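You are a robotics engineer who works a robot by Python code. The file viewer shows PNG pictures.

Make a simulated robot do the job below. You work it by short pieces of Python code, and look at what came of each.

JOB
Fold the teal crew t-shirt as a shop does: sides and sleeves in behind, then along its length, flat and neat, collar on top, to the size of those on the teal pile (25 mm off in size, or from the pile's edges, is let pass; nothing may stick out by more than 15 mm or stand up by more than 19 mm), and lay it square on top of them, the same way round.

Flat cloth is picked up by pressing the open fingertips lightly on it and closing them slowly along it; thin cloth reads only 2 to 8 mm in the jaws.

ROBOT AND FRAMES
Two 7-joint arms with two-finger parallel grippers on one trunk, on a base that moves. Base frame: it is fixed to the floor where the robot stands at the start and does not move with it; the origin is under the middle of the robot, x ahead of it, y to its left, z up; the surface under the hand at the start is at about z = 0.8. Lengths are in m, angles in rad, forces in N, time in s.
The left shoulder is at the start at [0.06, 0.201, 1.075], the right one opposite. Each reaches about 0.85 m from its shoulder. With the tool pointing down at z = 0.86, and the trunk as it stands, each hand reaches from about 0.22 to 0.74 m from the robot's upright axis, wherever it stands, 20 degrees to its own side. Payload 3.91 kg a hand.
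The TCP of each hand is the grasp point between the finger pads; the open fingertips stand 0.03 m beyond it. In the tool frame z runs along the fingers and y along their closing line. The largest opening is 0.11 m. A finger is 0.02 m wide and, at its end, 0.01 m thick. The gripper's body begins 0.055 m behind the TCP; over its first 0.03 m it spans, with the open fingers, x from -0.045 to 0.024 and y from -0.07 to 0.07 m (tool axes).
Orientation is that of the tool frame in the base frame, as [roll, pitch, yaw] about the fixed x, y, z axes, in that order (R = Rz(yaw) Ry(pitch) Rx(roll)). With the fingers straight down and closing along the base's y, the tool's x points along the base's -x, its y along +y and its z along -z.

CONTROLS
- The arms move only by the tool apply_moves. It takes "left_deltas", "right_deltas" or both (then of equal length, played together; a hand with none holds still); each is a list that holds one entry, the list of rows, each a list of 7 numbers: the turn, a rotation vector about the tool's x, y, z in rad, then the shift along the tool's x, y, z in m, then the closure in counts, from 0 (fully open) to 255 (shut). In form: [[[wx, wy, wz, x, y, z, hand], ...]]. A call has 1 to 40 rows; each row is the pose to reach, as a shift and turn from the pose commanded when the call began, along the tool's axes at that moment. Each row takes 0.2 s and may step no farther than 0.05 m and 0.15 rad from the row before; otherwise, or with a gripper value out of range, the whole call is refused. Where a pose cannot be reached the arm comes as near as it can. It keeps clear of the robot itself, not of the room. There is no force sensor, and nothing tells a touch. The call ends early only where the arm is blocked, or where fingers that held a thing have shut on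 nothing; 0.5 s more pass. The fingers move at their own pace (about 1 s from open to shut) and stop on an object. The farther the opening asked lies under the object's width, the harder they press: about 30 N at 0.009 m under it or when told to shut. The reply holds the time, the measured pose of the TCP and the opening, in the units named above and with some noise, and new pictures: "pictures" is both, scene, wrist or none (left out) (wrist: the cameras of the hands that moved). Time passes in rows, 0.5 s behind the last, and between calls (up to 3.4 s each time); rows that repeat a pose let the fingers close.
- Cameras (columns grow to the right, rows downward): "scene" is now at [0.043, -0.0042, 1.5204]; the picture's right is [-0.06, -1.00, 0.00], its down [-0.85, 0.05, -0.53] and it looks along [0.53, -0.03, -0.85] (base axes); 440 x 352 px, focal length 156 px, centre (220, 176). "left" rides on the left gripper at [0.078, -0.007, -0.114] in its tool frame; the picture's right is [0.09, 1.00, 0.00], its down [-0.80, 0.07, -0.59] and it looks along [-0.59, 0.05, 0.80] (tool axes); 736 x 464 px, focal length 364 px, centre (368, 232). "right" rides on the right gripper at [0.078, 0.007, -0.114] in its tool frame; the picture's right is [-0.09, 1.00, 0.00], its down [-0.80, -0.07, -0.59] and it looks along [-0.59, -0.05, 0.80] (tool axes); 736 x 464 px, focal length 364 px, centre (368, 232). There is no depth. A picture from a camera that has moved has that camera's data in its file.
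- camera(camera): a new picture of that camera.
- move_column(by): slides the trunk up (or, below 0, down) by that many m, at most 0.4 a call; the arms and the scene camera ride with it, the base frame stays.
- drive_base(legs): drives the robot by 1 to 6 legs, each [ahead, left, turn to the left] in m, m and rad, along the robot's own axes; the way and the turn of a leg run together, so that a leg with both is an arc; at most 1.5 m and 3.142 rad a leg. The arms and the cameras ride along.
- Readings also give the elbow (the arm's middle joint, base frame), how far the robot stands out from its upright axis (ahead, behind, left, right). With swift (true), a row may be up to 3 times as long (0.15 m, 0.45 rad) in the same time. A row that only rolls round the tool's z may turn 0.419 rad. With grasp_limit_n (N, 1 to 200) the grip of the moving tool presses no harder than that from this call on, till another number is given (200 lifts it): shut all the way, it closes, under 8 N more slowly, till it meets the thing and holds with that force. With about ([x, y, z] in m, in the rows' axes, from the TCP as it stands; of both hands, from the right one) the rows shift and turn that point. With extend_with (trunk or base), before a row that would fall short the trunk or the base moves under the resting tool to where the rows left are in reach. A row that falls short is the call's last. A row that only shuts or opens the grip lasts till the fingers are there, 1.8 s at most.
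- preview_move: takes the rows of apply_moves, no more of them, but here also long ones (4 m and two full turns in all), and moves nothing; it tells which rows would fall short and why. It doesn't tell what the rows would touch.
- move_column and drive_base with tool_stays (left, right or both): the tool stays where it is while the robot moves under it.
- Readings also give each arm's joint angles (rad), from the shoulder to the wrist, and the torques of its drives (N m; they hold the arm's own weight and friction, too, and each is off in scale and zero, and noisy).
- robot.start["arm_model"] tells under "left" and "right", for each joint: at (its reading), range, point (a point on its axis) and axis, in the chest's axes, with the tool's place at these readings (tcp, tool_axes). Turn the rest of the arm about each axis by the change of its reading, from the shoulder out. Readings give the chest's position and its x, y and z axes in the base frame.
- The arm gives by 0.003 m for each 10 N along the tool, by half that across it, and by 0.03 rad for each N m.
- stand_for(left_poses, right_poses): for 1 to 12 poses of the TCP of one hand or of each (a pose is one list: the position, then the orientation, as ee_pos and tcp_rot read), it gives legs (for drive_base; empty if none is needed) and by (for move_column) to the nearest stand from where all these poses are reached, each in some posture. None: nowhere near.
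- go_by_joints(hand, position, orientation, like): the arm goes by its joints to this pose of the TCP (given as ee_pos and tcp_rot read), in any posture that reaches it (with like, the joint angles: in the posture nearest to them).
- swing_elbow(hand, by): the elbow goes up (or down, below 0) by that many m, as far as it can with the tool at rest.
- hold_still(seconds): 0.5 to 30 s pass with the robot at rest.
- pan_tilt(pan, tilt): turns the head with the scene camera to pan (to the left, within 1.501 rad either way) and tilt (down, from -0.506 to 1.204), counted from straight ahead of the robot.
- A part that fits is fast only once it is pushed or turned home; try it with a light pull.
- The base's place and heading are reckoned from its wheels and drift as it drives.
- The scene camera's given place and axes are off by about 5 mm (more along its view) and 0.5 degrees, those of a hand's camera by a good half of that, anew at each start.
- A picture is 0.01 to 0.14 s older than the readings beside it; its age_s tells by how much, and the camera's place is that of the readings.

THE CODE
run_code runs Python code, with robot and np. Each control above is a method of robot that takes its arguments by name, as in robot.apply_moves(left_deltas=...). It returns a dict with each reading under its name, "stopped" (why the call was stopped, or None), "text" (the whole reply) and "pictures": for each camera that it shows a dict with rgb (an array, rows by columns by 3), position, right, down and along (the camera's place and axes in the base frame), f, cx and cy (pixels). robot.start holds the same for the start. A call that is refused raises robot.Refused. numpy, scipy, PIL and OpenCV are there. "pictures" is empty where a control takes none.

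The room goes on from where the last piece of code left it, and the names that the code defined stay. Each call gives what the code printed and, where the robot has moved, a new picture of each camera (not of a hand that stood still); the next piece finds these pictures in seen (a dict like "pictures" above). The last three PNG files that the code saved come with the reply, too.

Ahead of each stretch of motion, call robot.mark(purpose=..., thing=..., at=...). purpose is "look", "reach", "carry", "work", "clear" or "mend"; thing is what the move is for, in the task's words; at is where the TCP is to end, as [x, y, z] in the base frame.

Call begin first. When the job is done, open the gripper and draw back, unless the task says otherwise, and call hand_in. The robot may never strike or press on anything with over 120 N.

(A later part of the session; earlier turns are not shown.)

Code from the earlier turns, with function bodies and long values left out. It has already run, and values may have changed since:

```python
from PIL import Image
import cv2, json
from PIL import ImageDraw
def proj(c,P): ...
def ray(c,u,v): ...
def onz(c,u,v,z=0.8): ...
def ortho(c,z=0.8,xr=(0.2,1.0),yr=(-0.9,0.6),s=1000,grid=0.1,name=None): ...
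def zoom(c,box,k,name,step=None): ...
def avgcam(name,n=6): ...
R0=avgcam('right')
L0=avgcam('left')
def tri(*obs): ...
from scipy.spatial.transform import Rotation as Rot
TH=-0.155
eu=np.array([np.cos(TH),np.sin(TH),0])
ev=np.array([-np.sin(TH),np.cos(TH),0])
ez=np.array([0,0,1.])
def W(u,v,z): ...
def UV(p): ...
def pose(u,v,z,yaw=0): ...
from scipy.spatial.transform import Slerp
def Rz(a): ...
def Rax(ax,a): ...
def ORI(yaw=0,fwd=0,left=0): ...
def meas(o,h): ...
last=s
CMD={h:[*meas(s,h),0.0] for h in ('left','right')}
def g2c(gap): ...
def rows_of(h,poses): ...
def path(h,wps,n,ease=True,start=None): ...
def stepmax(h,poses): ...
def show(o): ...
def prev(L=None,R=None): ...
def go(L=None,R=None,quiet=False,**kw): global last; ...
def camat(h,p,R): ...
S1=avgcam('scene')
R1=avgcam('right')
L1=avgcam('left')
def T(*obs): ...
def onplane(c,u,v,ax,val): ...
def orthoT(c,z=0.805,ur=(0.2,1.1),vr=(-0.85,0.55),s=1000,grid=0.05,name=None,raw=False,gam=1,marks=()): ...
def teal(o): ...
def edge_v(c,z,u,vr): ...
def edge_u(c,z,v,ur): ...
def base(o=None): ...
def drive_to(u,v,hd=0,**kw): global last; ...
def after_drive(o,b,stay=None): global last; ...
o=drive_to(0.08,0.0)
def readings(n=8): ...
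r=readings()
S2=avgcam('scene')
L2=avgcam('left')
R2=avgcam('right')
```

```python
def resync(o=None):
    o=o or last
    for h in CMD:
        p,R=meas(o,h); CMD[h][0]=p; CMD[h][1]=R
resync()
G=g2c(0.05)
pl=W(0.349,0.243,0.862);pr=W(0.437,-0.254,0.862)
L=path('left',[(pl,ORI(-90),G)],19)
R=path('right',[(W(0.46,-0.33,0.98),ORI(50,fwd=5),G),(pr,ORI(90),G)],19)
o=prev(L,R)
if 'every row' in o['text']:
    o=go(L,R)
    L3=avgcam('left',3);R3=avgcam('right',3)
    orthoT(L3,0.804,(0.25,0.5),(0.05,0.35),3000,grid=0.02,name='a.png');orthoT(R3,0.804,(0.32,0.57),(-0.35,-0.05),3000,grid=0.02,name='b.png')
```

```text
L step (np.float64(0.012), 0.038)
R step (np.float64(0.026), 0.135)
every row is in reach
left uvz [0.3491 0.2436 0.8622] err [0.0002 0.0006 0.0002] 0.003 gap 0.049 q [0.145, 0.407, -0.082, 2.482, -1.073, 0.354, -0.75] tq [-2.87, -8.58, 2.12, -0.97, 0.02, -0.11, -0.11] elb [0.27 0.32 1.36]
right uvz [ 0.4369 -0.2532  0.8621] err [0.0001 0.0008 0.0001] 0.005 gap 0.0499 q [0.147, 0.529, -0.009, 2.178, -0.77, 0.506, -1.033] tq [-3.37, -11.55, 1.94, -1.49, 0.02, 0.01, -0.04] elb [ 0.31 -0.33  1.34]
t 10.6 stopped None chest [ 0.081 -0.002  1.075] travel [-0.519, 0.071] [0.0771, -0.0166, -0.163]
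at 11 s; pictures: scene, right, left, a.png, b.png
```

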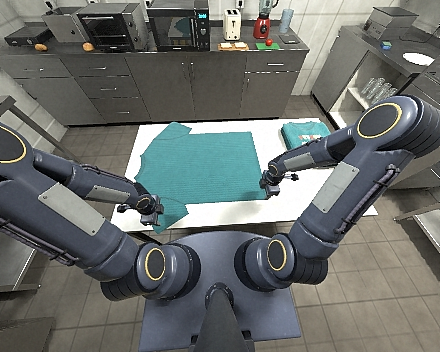

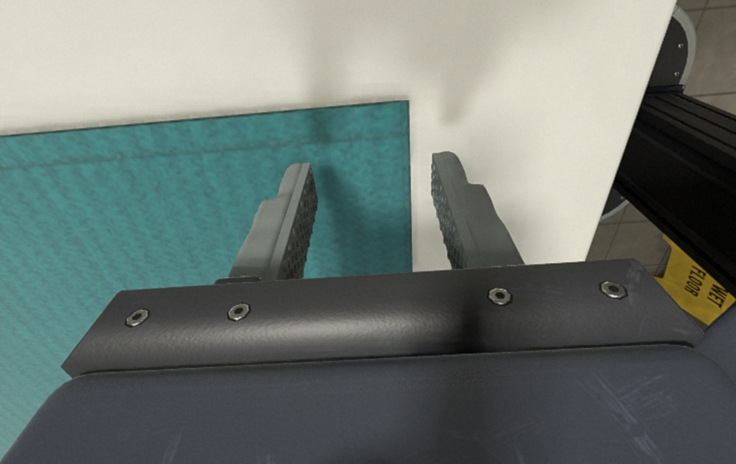

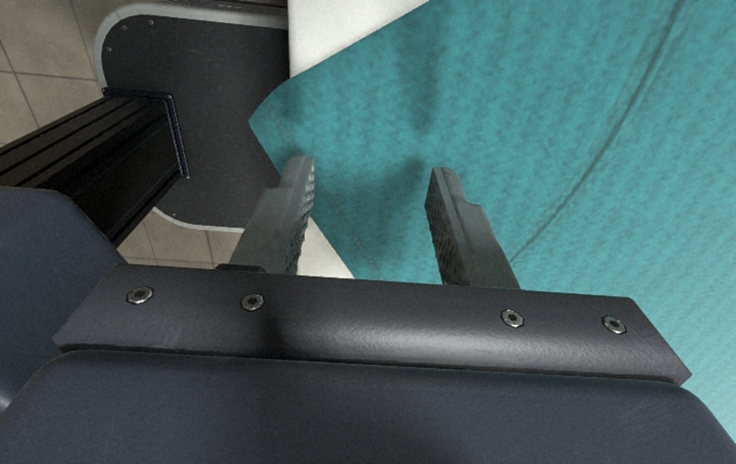

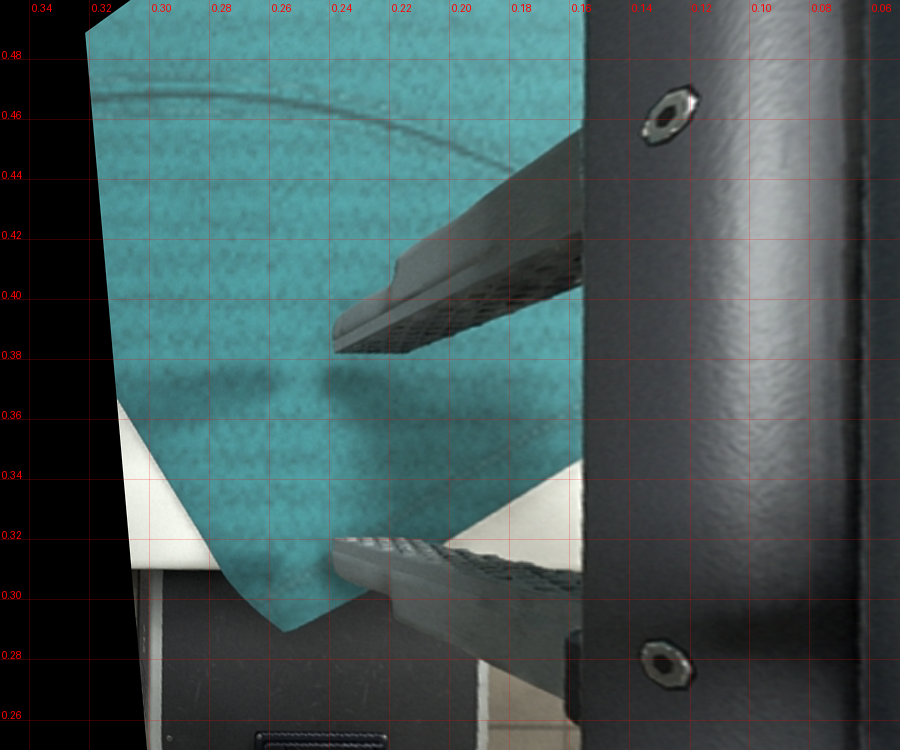

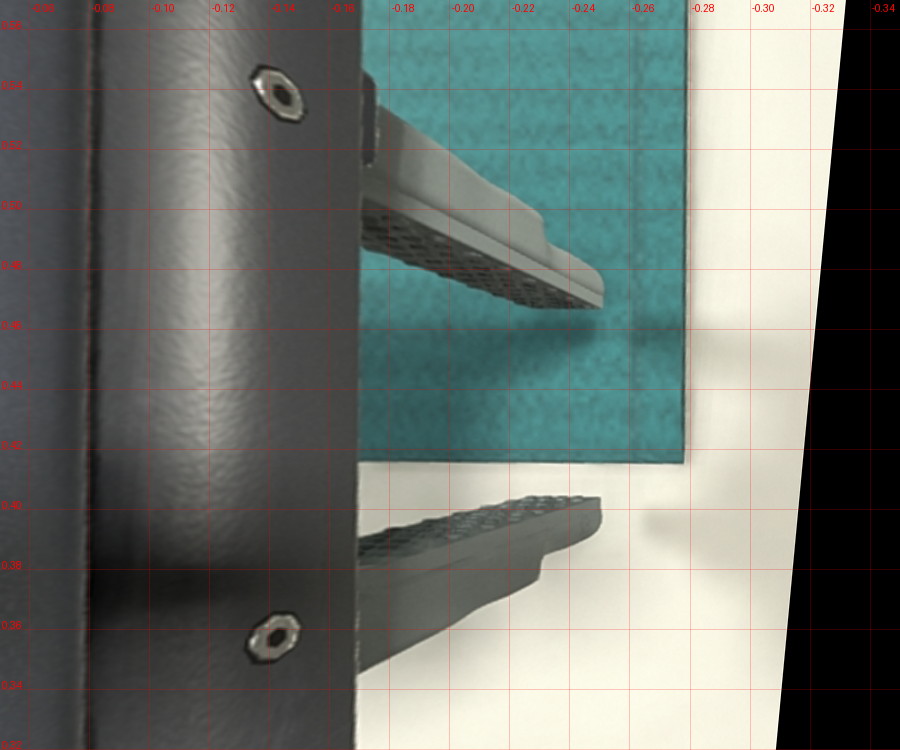

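```python
z=0.832
L=path('left',[(W(0.347,0.245,z),ORI(-90),G)],5)
R=path('right',[(W(0.436,-0.259,z),ORI(90),G)],5)
o=go(L,R)
```

```text
left uvz [0.3467 0.245  0.8324] err [-0.0003  0.      0.0004] 0.003 gap 0.049 q [0.023, 0.555, -0.279, 2.478, -1.4, 0.197, -0.433] tq [-2.83, -8.41, 1.36, 0.09, 0.03, -0.07, -0.11] elb [0.32 0.3  1.34]
right uvz [ 0.4365 -0.2584  0.833 ] err [0.0006 0.0005 0.001 ] 0.005 gap 0.0499 q [0.14, 0.618, -0.075, 2.171, -0.846, 0.407, -0.981] tq [-3.55, -10.68, 0.93, -1.22, -0.09, 0.13, 0.03] elb [ 0.33 -0.33  1.32]
t 12.0 stopped None chest [ 0.081 -0.002  1.075] travel [-0.519, 0.071] [0.0771, -0.0166, -0.163]
at 12 s; pictures: scene, right, left
```

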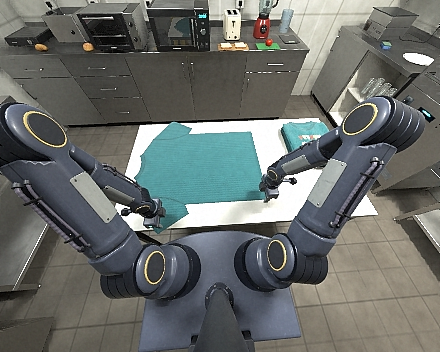

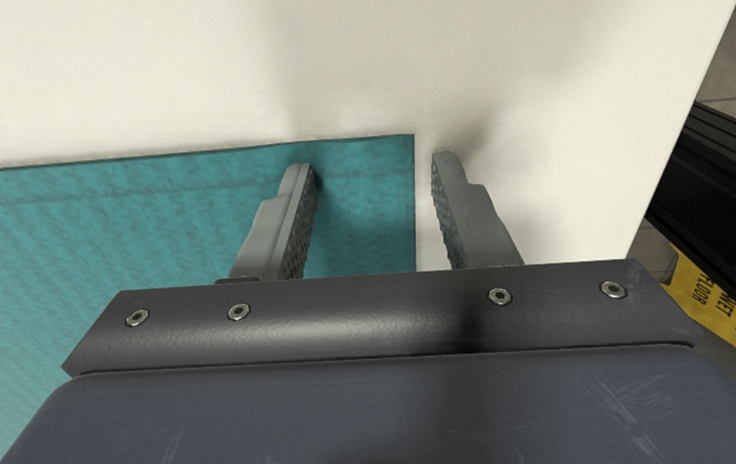

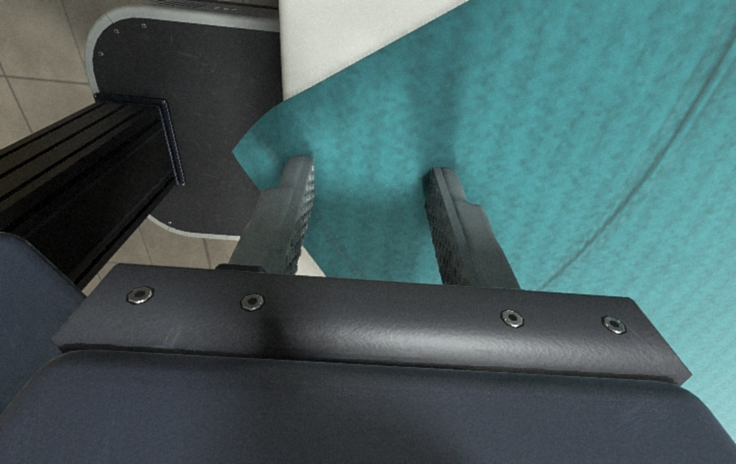

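```python
def pinch(h,dirv,z,gap0=None,n=8,share=1.0):
    "close slowly; the finger on the side dirv stays put"
    p,R,g=CMD[h]; gap0=gap0 or 0.11*(1-g/255); p=np.array([p[0],p[1],z]); out=[(p,R,g)]
    for i in range(1,n+1):
        gap=gap0*(1-i/n)
        out.append((p+np.asarray(dirv)*share*(gap0-max(gap,0.005))/2,R,g2c(gap)))
    out+= [out[-1]]*1
    return out
o=go(pinch('left',eu,0.8295),pinch('right',eu,0.8295))
```

```text
left uvz [0.368  0.2445 0.8323] err [-0.0016 -0.0002  0.0028] 0.004 gap 0.0037 q [0.108, 0.56, -0.155, 2.405, -1.211, 0.278, -0.614] tq [-3.01, -8.03, 1.42, -1.49, -0.26, -0.56, -0.07] elb [0.32 0.31 1.34]
right uvz [ 0.4583 -0.2585  0.8326] err [-0.0001  0.0005  0.0031] 0.004 gap 0.0034 q [0.164, 0.649, -0.03, 2.089, -0.801, 0.466, -1.028] tq [-2.66, -9.36, 1.29, -1.96, -0.07, -0.32, -0.08] elb [ 0.34 -0.33  1.32]
t 14.0 stopped None chest [ 0.08  -0.002  1.075] travel [-0.519, 0.071] [0.0771, -0.0166, -0.163]
at 14 s; pictures: scene, right, left
```

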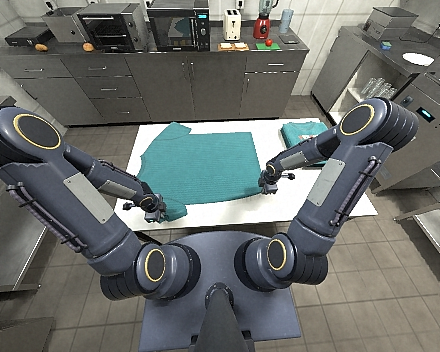

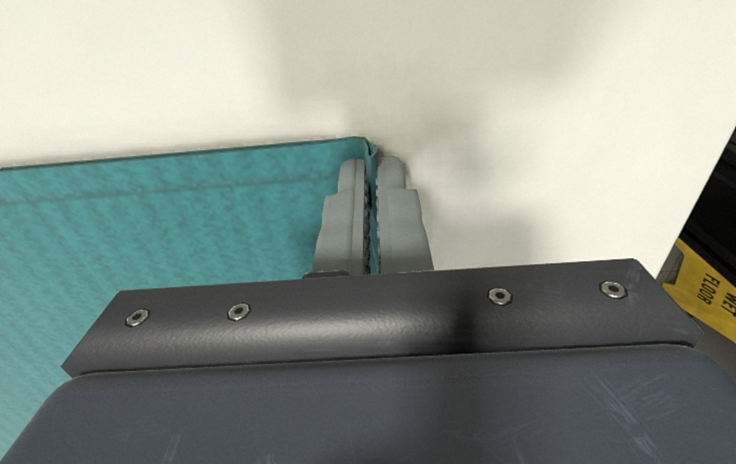

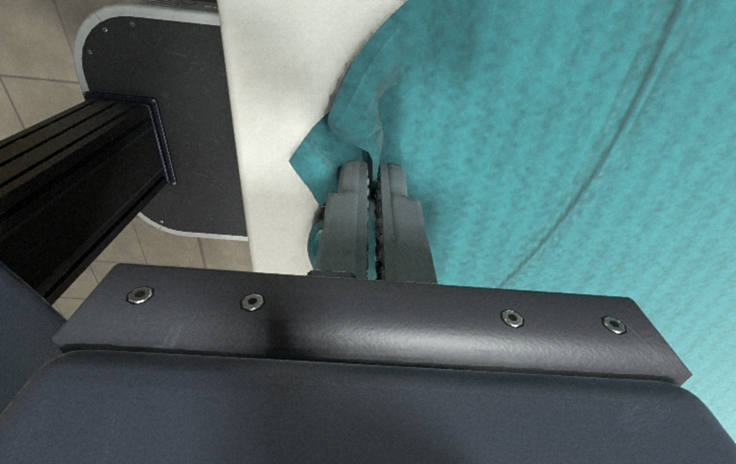

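```python
def tip2tcp(tip,R): return tip-0.03*R[:,2]
def tipof(h): return CMD[h][0]+0.03*CMD[h][1][:,2]
def arc(h,end,H,Rend,n,g=255,pw=1.0):
    t0=tipof(h); R0_=CMD[h][1]; sl=Slerp([0,1],Rot.from_matrix([R0_,Rend])); out=[]
    for i in range(1,n+1):
        t=i/n; t=0.6*t+0.4*(0.5-0.5*np.cos(np.pi*t)); a=np.pi*t
        f=0.55*(0.5-0.5*np.cos(a))+0.45*t
        tip=t0+(end-t0)*f+ez*H*np.sin(a)**pw if i<n else end
        R=sl(min(t,1)).as_matrix(); out.append((tip2tcp(tip,R),R,g))
    return out
n=20
L=arc('left',W(0.676,0.245,0.822),0.122,ORI(-90,fwd=-20),n)
R=arc('right',W(0.588,-0.259,0.820),0.045,ORI(90,fwd=-30),n)
for a,b in zip(L,R):
    ta=UV(a[0]+0.03*a[1][:,2]);tb=UV(b[0]+0.03*b[1][:,2]); print(ta.round(3),tb.round(3),round(np.hypot(ta[0]-0.5285,ta[2]-0.803),3),round(np.hypot(tb[0]-0.5285,tb[2]-0.803),3),round(np.linalg.norm(ta-tb),3))
o=prev(L,R)
if 'every row' in o['text']:
    robot.mark(purpose='work',thing='fold the near side and sleeve of the t-shirt in',at=[float(x) for x in L[-1][0]])
    o=go(L,R)
    S=avgcam('scene',3); orthoT(S,0.80,(0.25,1.1),(-0.4,0.55),1400,name='a.png')
```

```text
[0.374 0.245 0.812] [ 0.461 -0.259  0.804] 0.154 0.068 0.511
[0.381 0.245 0.827] [ 0.463 -0.259  0.81 ] 0.149 0.065 0.511
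[0.39  0.245 0.843] [ 0.467 -0.259  0.816] 0.144 0.063 0.511
[0.402 0.245 0.86 ] [ 0.472 -0.259  0.823] 0.139 0.06 0.51
[0.416 0.245 0.877] [ 0.478 -0.259  0.83 ] 0.135 0.057 0.51
[0.433 0.245 0.894] [ 0.485 -0.259  0.837] 0.132 0.055 0.51
[0.452 0.245 0.908] [ 0.494 -0.259  0.843] 0.13 0.053 0.51
[0.474 0.245 0.92 ] [ 0.503 -0.259  0.848] 0.129 0.052 0.51
[0.498 0.245 0.929] [ 0.513 -0.259  0.852] 0.129 0.052 0.51
[0.523 0.245 0.933] [ 0.523 -0.259  0.855] 0.13 0.052 0.51
[0.547 0.245 0.932] [ 0.534 -0.259  0.856] 0.131 0.053 0.51
[0.571 0.245 0.927] [ 0.544 -0.259  0.855] 0.132 0.054 0.51
[0.593 0.245 0.919] [ 0.553 -0.259  0.852] 0.133 0.055 0.51
[0.613 0.245 0.907] [ 0.561 -0.259  0.849] 0.134 0.056 0.51
[0.63  0.245 0.893] [ 0.568 -0.259  0.844] 0.135 0.057 0.51
[0.644 0.245 0.878] [ 0.574 -0.259  0.839] 0.138 0.059 0.51
[0.655 0.245 0.862] [ 0.579 -0.259  0.834] 0.14 0.06 0.511
[0.664 0.245 0.848] [ 0.583 -0.259  0.829] 0.143 0.06 0.511
[0.671 0.245 0.834] [ 0.586 -0.259  0.824] 0.146 0.061 0.511
[0.676 0.245 0.822] [ 0.588 -0.259  0.82 ] 0.149 0.062 0.512
L step (np.float64(0.026), 0.021)
R step (np.float64(0.012), 0.032)
every row is in reach
left uvz [0.6864 0.2455 0.85  ] err [ 0.0002  0.0005 -0.0002] 0.007 gap 0.0034 q [0.155, 1.272, 0.187, 0.668, -0.525, 1.562, -1.47] tq [-6.68, -20.26, 2.21, -4.65, -0.16, 0.1, -0.07] elb [0.46 0.28 1.15]
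right uvz [ 0.6032 -0.2587  0.846 ] err [0.0002 0.0003 0.    ] 0.004 gap 0.0034 q [0.173, 1.143, 0.127, 1.007, -0.464, 1.534, -1.424] tq [-6.35, -19.57, 2.29, -3.51, -0.01, 0.6, 0.02] elb [ 0.44 -0.3   1.19]
t 18.5 stopped None chest [ 0.082 -0.002  1.075] travel [-0.519, 0.071] [0.0771, -0.0166, -0.163]
at 19 s; pictures: scene, right, left, a.png
```

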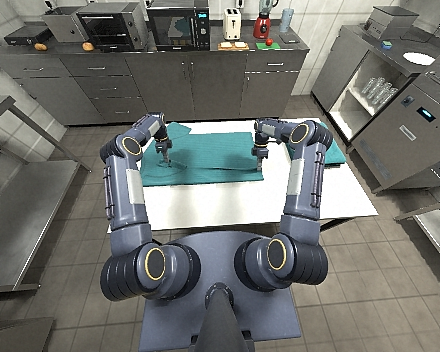

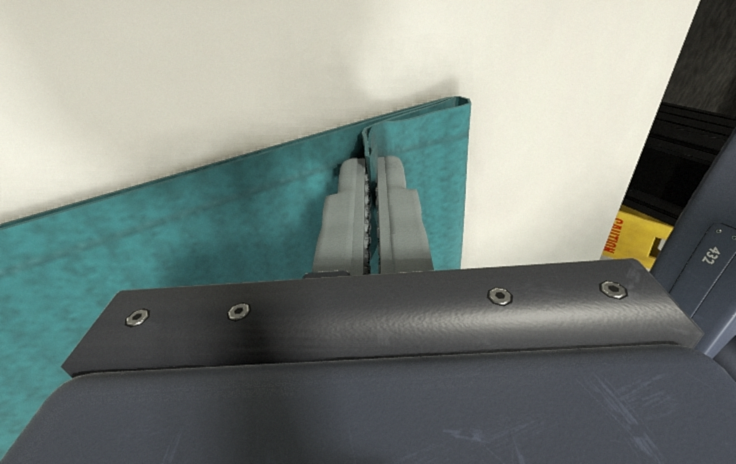

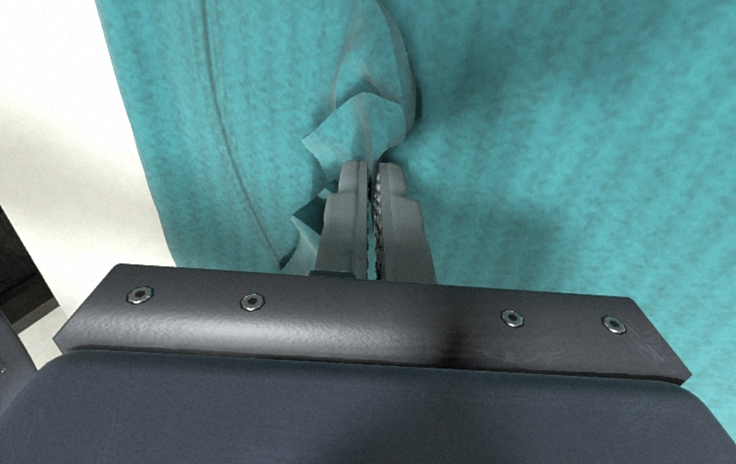

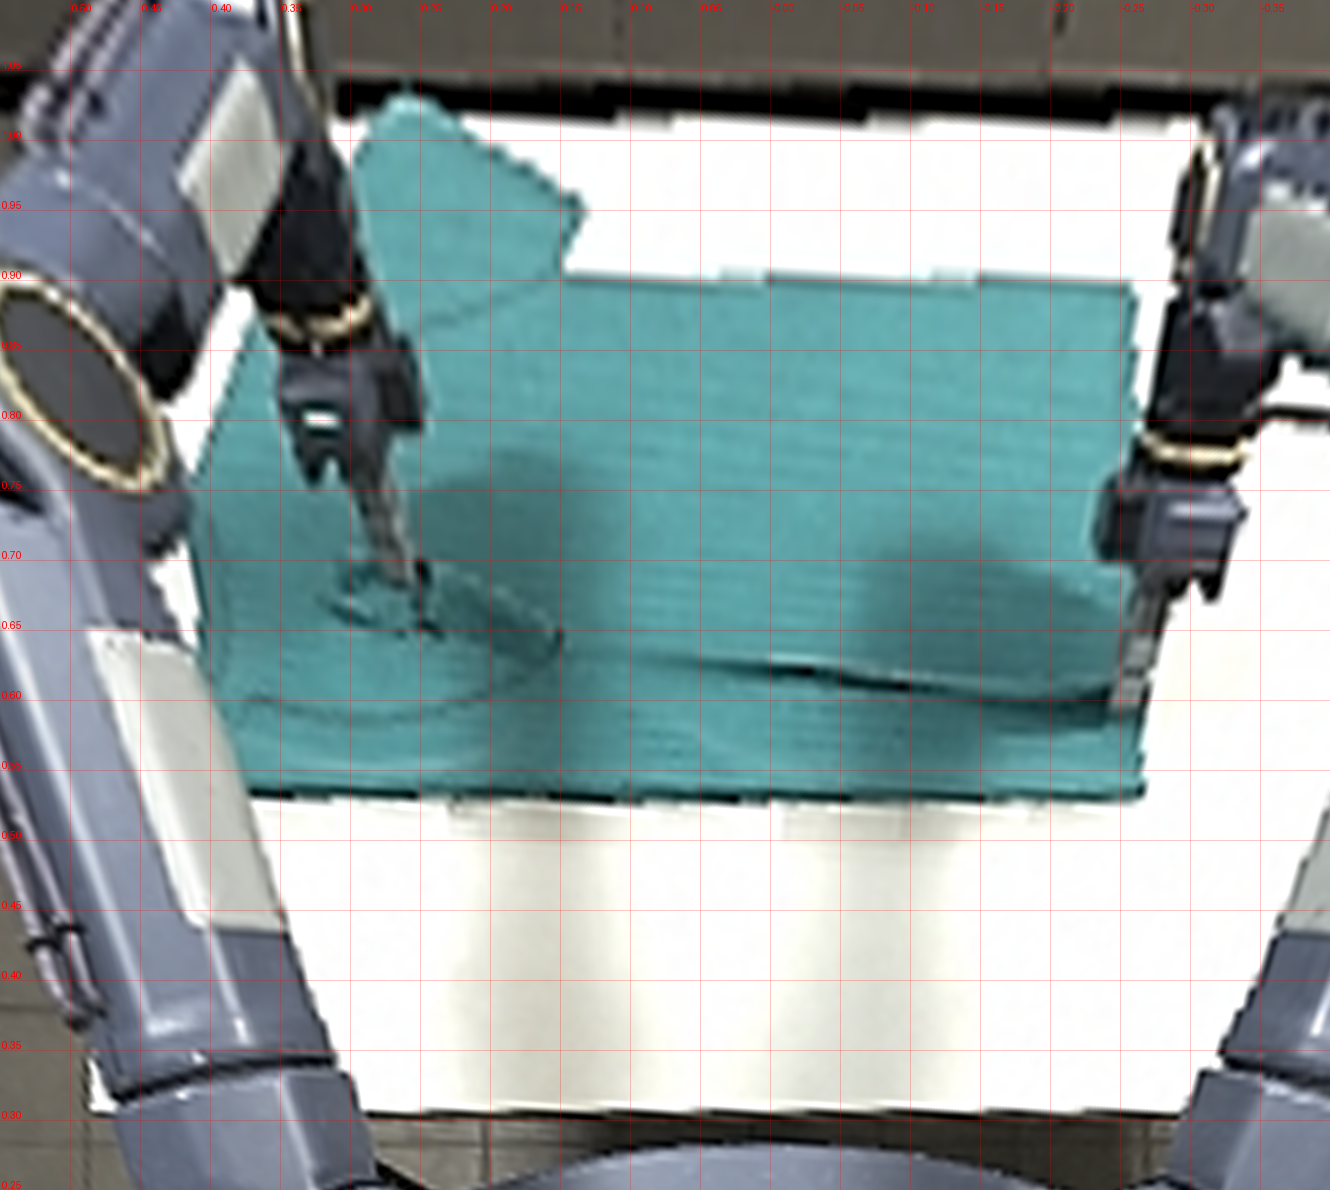

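```python
L4=avgcam('left',3);R4=avgcam('right',3)
orthoT(L4,0.806,(0.45,0.8),(0.05,0.4),2800,grid=0.02,name='a.png');orthoT(R4,0.806,(0.45,0.8),(-0.35,-0.0),2800,grid=0.02,name='b.png')
zoom(R4,(290,70,500,260),6,'c.png',50)
```

```text
at 19 s; pictures: a.png, b.png, c.png
```

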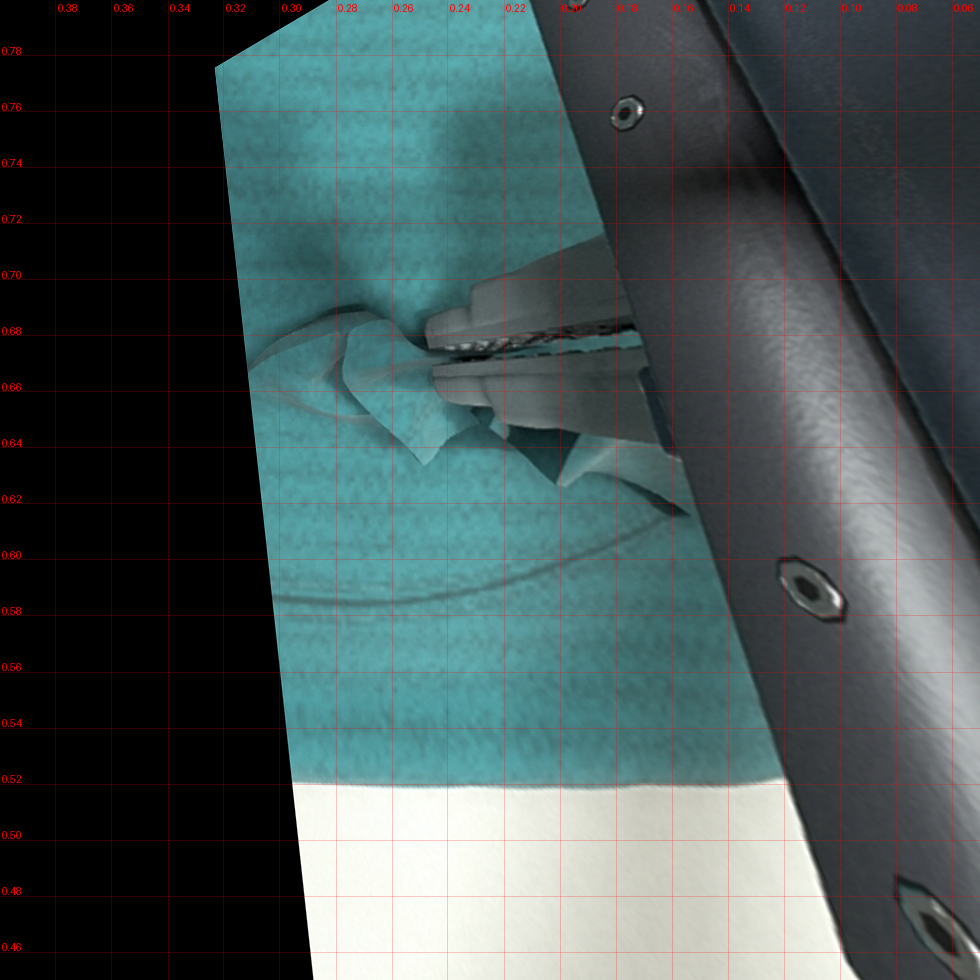

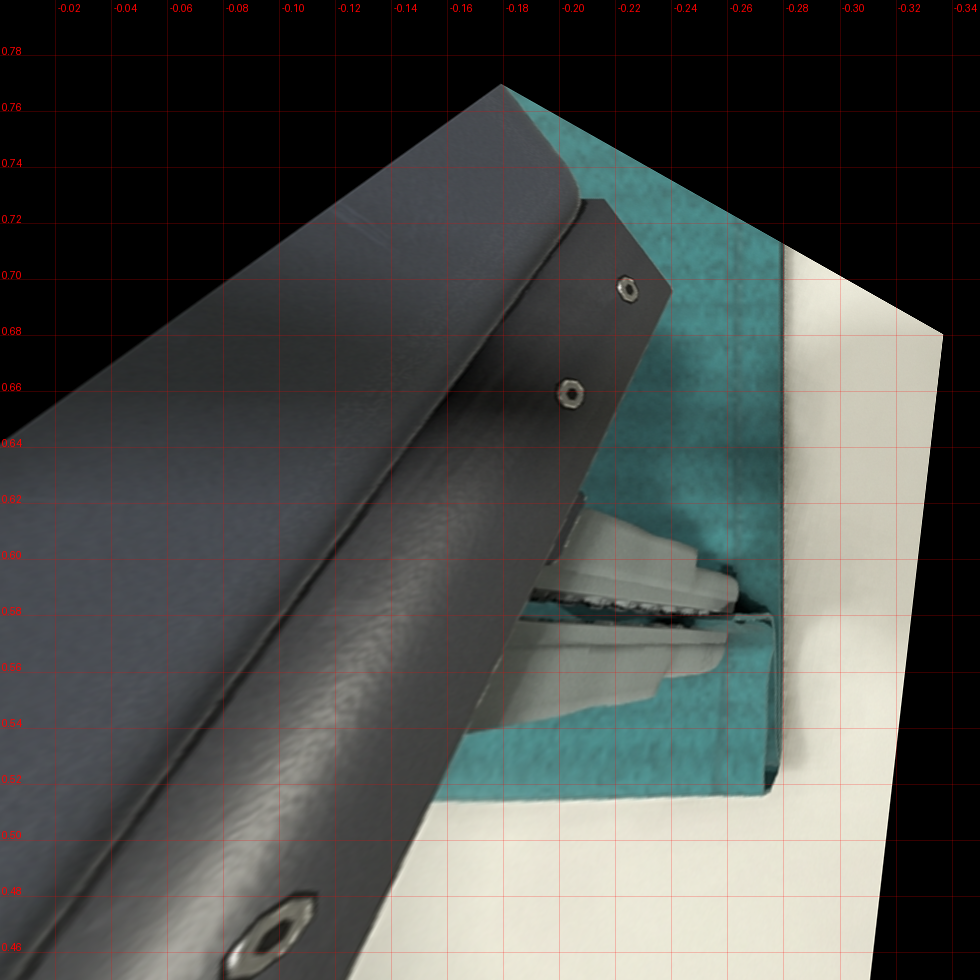

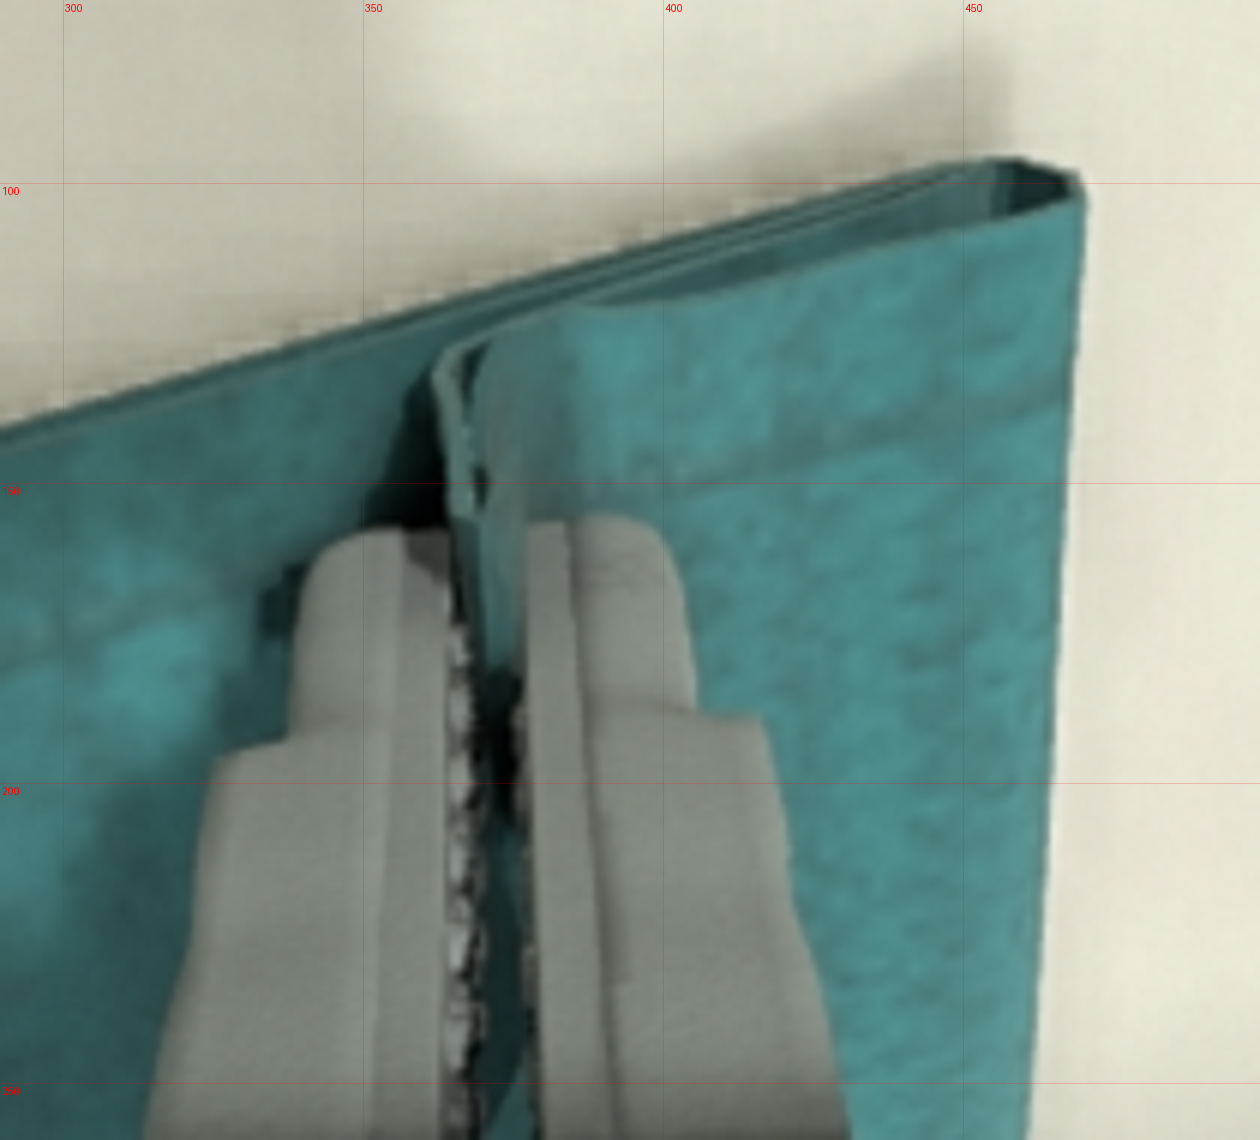

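```python
def release(h,shift,away,gap=0.04,n_open=4,n_away=6,Rend=None):
    p,R,g=CMD[h]; out=[(p+shift*0.6,R,g),(p+shift,R,g)]; p=p+shift
    for i in range(1,n_open+1): out.append((p,R,g2c(0.008+(gap-0.008)*i/n_open)))
    out+=path(h,[(p+away,R if Rend is None else Rend,g2c(gap))],n_away,start=out[-1])
    return out
L=release('left',W(0.002,0,0),W(0.012,0,0.10),Rend=ORI(-90,fwd=-8))
R=release('right',W(0.008,0,0.001),W(0.05,0,0.10),Rend=ORI(90,fwd=-15))
o=prev(L,R)
if 'every row' in o['text']:
    robot.mark(purpose='clear',thing='near side of the t-shirt',at=[float(x) for x in L[-1][0]])
    o=go(L,R)
    S=avgcam('scene',3); orthoT(S,0.80,(0.25,1.1),(-0.4,0.55),1400,name='a.png')
```

```text
L step (np.float64(0.021), 0.043)
R step (np.float64(0.023), 0.053)
every row is in reach
left uvz [0.7007 0.2455 0.9501] err [ 0.0005  0.0004 -0.0001] 0.003 gap 0.0394 q [0.117, 1.016, 0.208, 0.846, -0.524, 1.461, -1.428] tq [-7.07, -18.21, 2.59, -5.68, -0.16, 0.04, 0.0] elb [0.43 0.29 1.23]
right uvz [ 0.6614 -0.2581  0.9471] err [0.0005 0.0008 0.0001] 0.003 gap 0.0403 q [0.106, 0.981, 0.157, 0.937, -0.473, 1.518, -1.436] tq [-6.62, -18.41, 2.29, -4.91, -0.02, 0.49, -0.05] elb [ 0.42 -0.3   1.24]
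t 27.8 stopped None chest [ 0.082 -0.002  1.075] travel [-0.519, 0.071] [0.0771, -0.0166, -0.163]
at 28 s; pictures: scene, right, left, a.png
```

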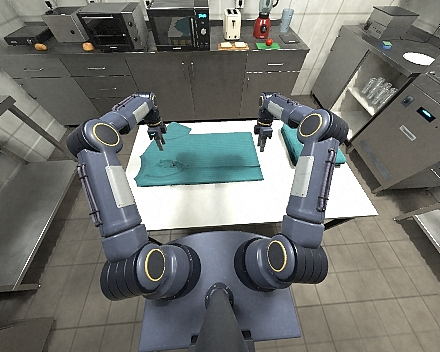

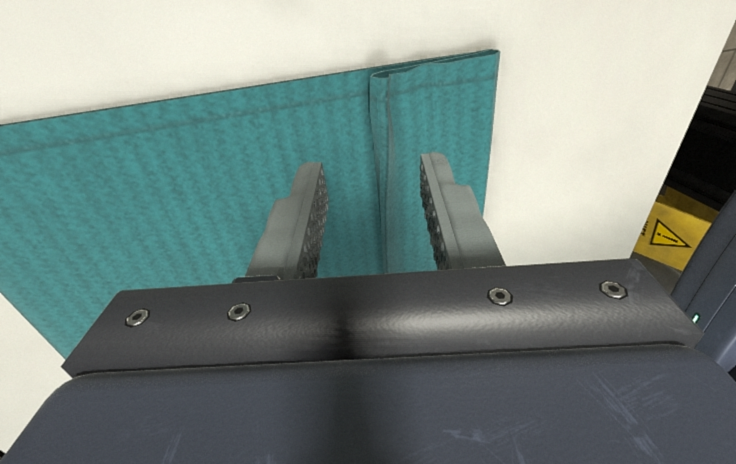

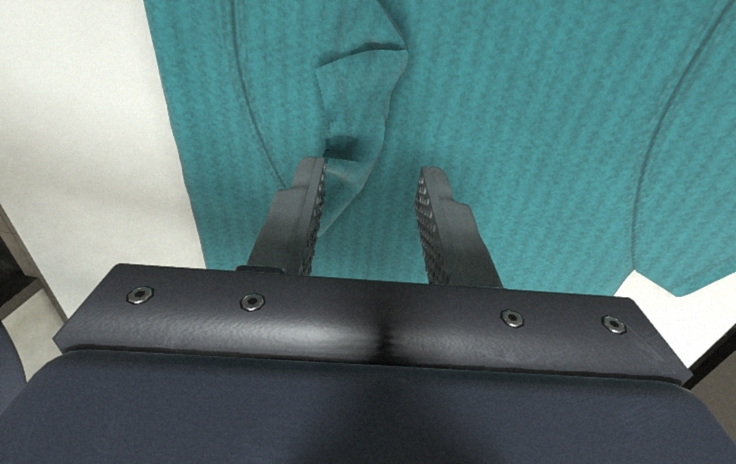

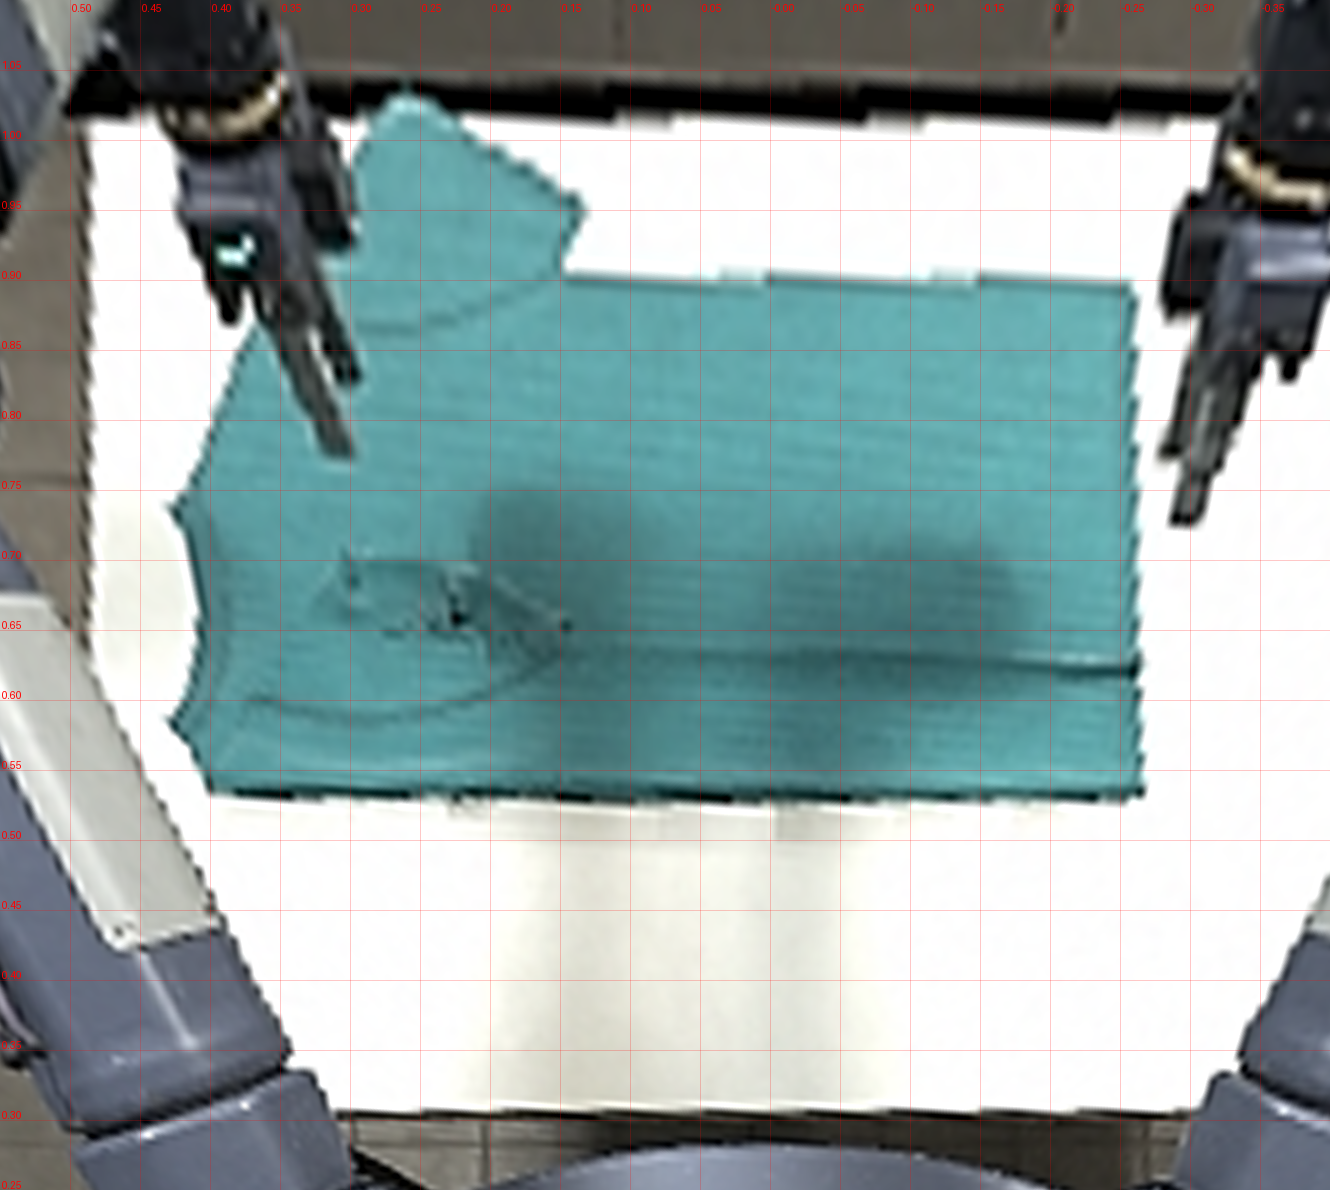

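```python
L5=avgcam('left',4);R5=avgcam('right',4)
zoom(L5,(200,0,460,260),5,'a.png',100)
zoom(R5,(320,30,520,280),5,'b.png',100)
orthoT(L5,0.806,(0.45,1.0),(0.0,0.4),2000,grid=0.02,name='c.png')
print(UV(onz(R5,498,50,0.805)),UV(onz(R5,487,200,0.808)),UV(onz(R5,370,72,0.808)),UV(onz(L5,145,10,0.808)),UV(onz(L5,203,260,0.808)),UV(onz(L5,634,269,0.803)),UV(onz(L5,676,296,0.803)))
```

```text
[ 0.5245112  -0.27691879  0.805     ] [ 0.52077826 -0.15162262  0.808     ] [ 0.62081982 -0.27674748  0.808     ] [0.52806261 0.28460677 0.808     ] [0.52726808 0.0669567  0.808     ] [0.91819445 0.13521104 0.803     ] [0.96495346 0.11346523 0.803     ]
at 28 s; pictures: a.png, b.png, c.png
```

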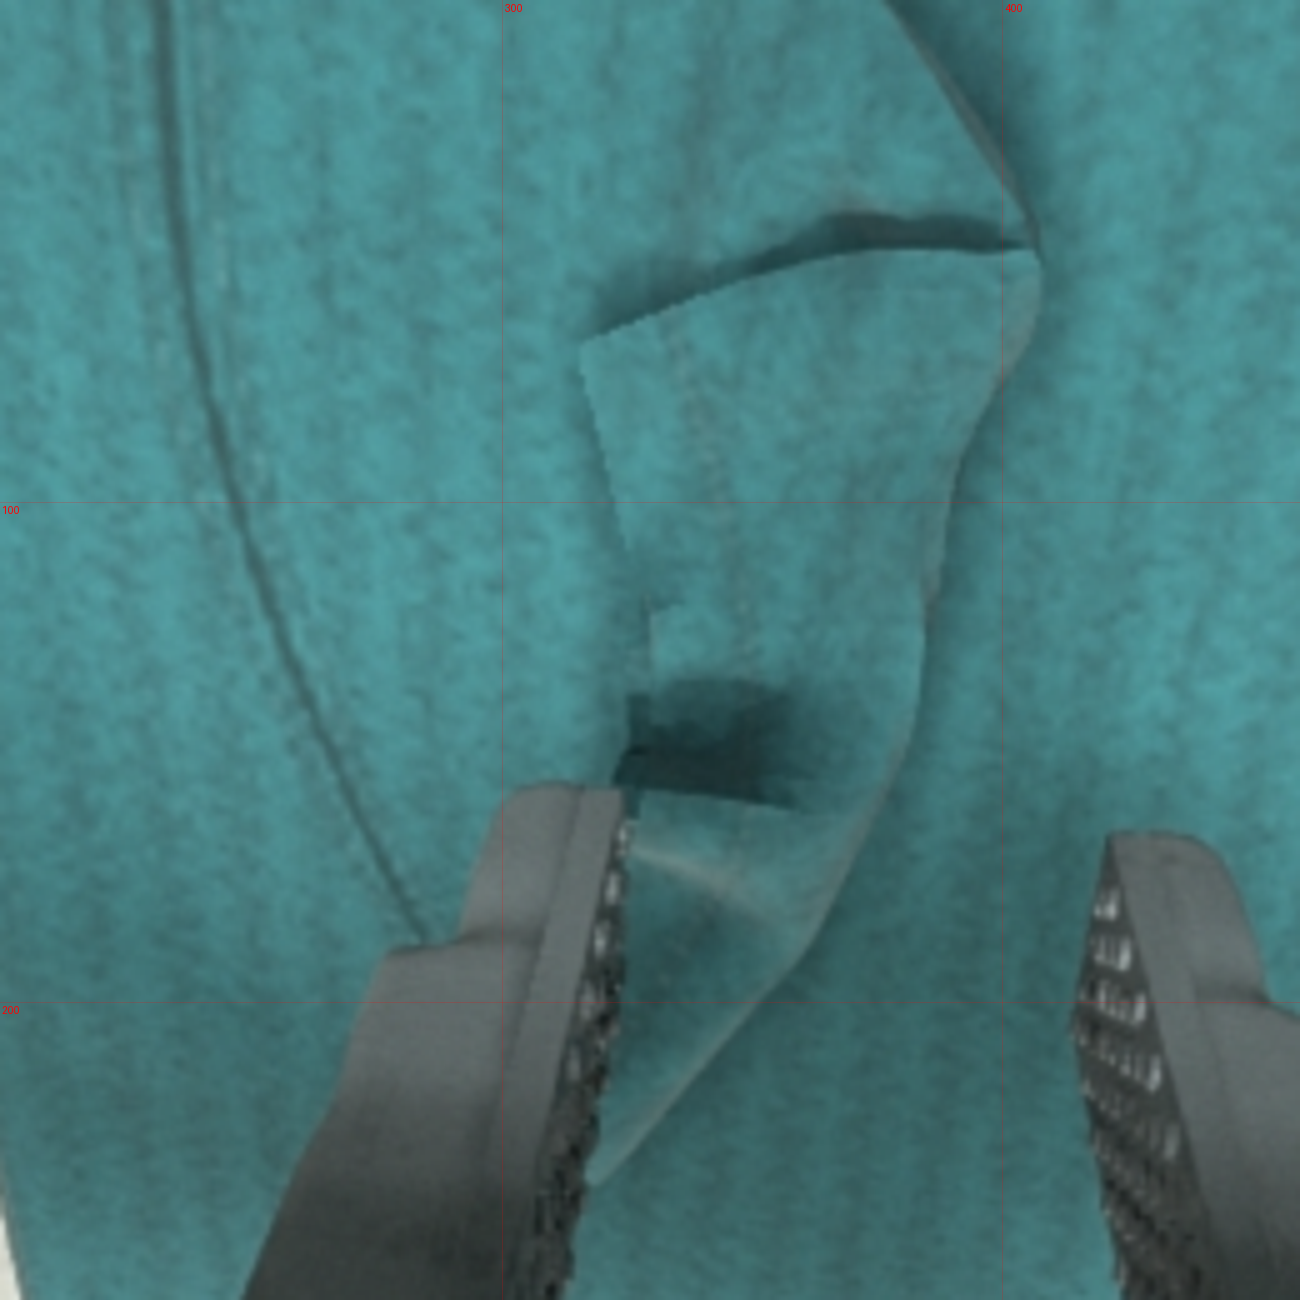

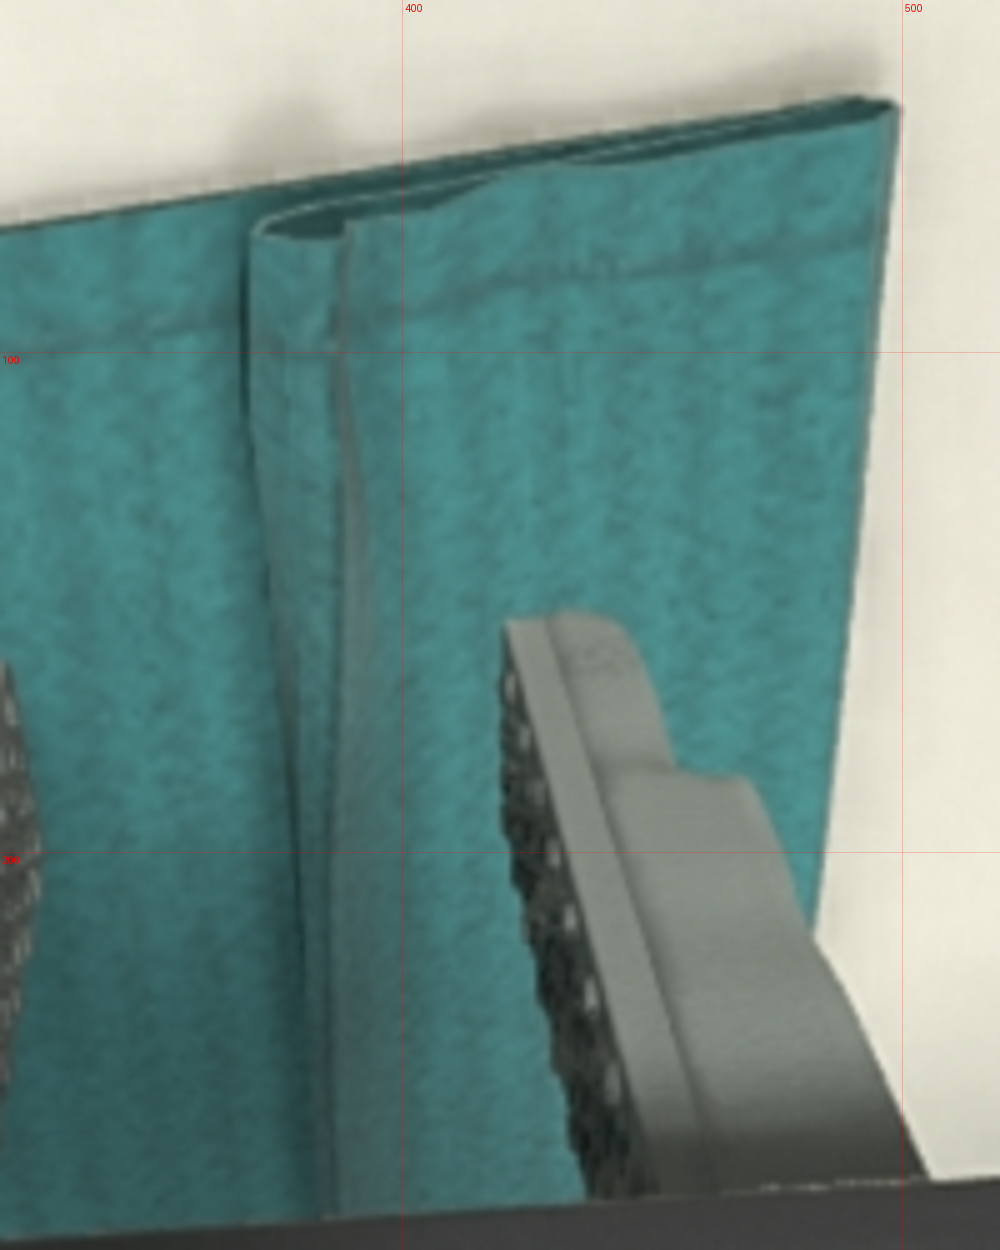

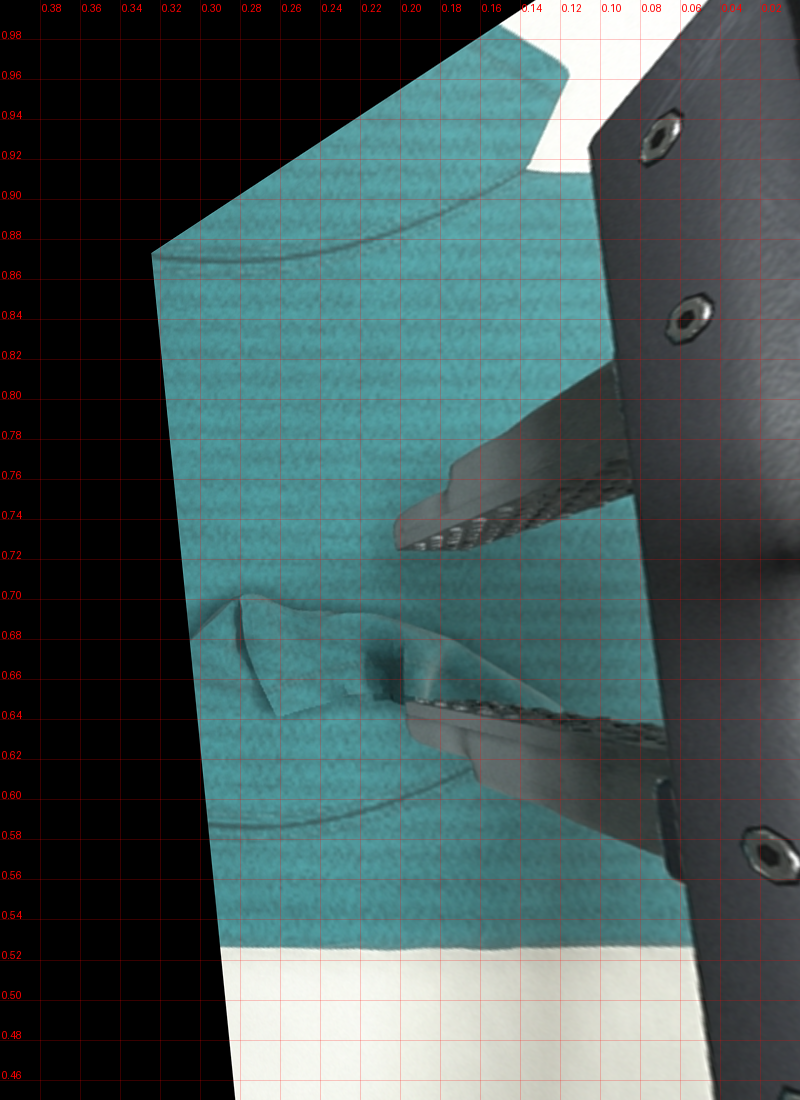

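```python
robot.mark(purpose='reach',thing='far sleeve and far hem corner of the t-shirt',at=[float(x) for x in W(0.99,0.25,0.83)])
o=robot.move_column(by=0.07,tool_stays='both'); last=o; show(o)
if not o['stopped']:
    o=drive_to(0.31,0.0); print(o['text']); resync()
    L6=avgcam('left',4);R6=avgcam('right',4);S6=avgcam('scene',3)
    orthoT(L6,0.804,(0.6,1.15),(0.0,0.4),2000,grid=0.02,name='a.png');orthoT(R6,0.804,(0.6,1.1),(-0.4,0.0),2000,grid=0.02,name='b.png');orthoT(S6,0.80,(0.25,1.1),(-0.4,0.55),1400,name='c.png')
```

```text
left uvz [0.7006 0.2456 0.9491] err [ 0.0004  0.0005 -0.0011] 0.004 gap 0.0394 q [0.164, 1.108, 0.216, 0.887, -0.564, 1.333, -1.405] tq [-7.3, -19.59, 3.22, -4.74, -0.08, -0.01, -0.06] elb [0.44 0.29 1.27]
right uvz [ 0.6616 -0.2586  0.947 ] err [0.0007 0.0003 0.    ] 0.003 gap 0.0403 q [0.147, 1.079, 0.152, 0.965, -0.499, 1.391, -1.424] tq [-6.69, -19.74, 2.57, -4.1, 0.0, 0.42, -0.02] elb [ 0.43 -0.3   1.28]
t 29.5 stopped None chest [ 0.083 -0.002  1.143] travel [-0.589, 0.001] [0.0771, -0.0166, -0.163]
left uvz [0.9265 0.2544 0.9491] err [-0.002  -0.0023 -0.0011] 0.004 gap 0.0394 q [0.164, 1.108, 0.216, 0.885, -0.564, 1.333, -1.405] tq [-7.39, -19.24, 3.11, -4.78, -0.08, -0.04, -0.07] elb [0.66 0.3  1.27]
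right uvz [ 0.8909 -0.2502  0.9466] err [-0.002  -0.0026 -0.0004] 0.003 gap 0.0403 q [0.147, 1.079, 0.152, 0.965, -0.499, 1.391, -1.426] tq [-6.72, -19.54, 2.27, -4.25, 0.02, 0.42, -0.01] elb [ 0.66 -0.3   1.28]
t 31.7 stopped None chest [0.31  0.002 1.143] travel [-0.588, 0.002] [0.3052, -0.0445, -0.156]
time: 31.7
left_ee_pos: [0.9547, 0.1083, 0.9491]
left_tcp_rot: [-3.0, 0.0, 1.426]
left_finger_gap: 0.0394
left_joint angles: [0.164, 1.108, 0.216, 0.885, -0.564, 1.333, -1.405]
left_joint torques: [-7.39, -19.24, 3.11, -4.78, -0.08, -0.04, -0.07]
left_elbow: [0.7029, 0.195, 1.268]
right_ee_pos: [0.8416, -0.3847, 0.9466]
right_tcp_rot: [2.88, -0.002, -1.721]
right_finger_gap: 0.0403
right_joint angles: [0.147, 1.079, 0.152, 0.965, -0.499, 1.391, -1.426]
right_joint torques: [-6.72, -19.54, 2.27, -4.25, 0.02, 0.42, -0.01]
right_elbow: [0.607, -0.394, 1.279]
trunk travel left (down, up): [-0.588, 0.002]
robot x, y, heading: [0.3052, -0.0445, -0.156]
stands out: [0.7, 0.29, 0.37, 0.37]
chest position: [0.3069, -0.0457, 1.1433]
chest axes: [[0.9879, -0.1548, -0.0035], [0.1548, 0.9879, 0.0], [0.0034, -0.0005, 1.0]]
head pan, tilt: [-0.058, 1.014]
at 32 s; pictures: scene, right, left, a.png, b.png, c.png
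```

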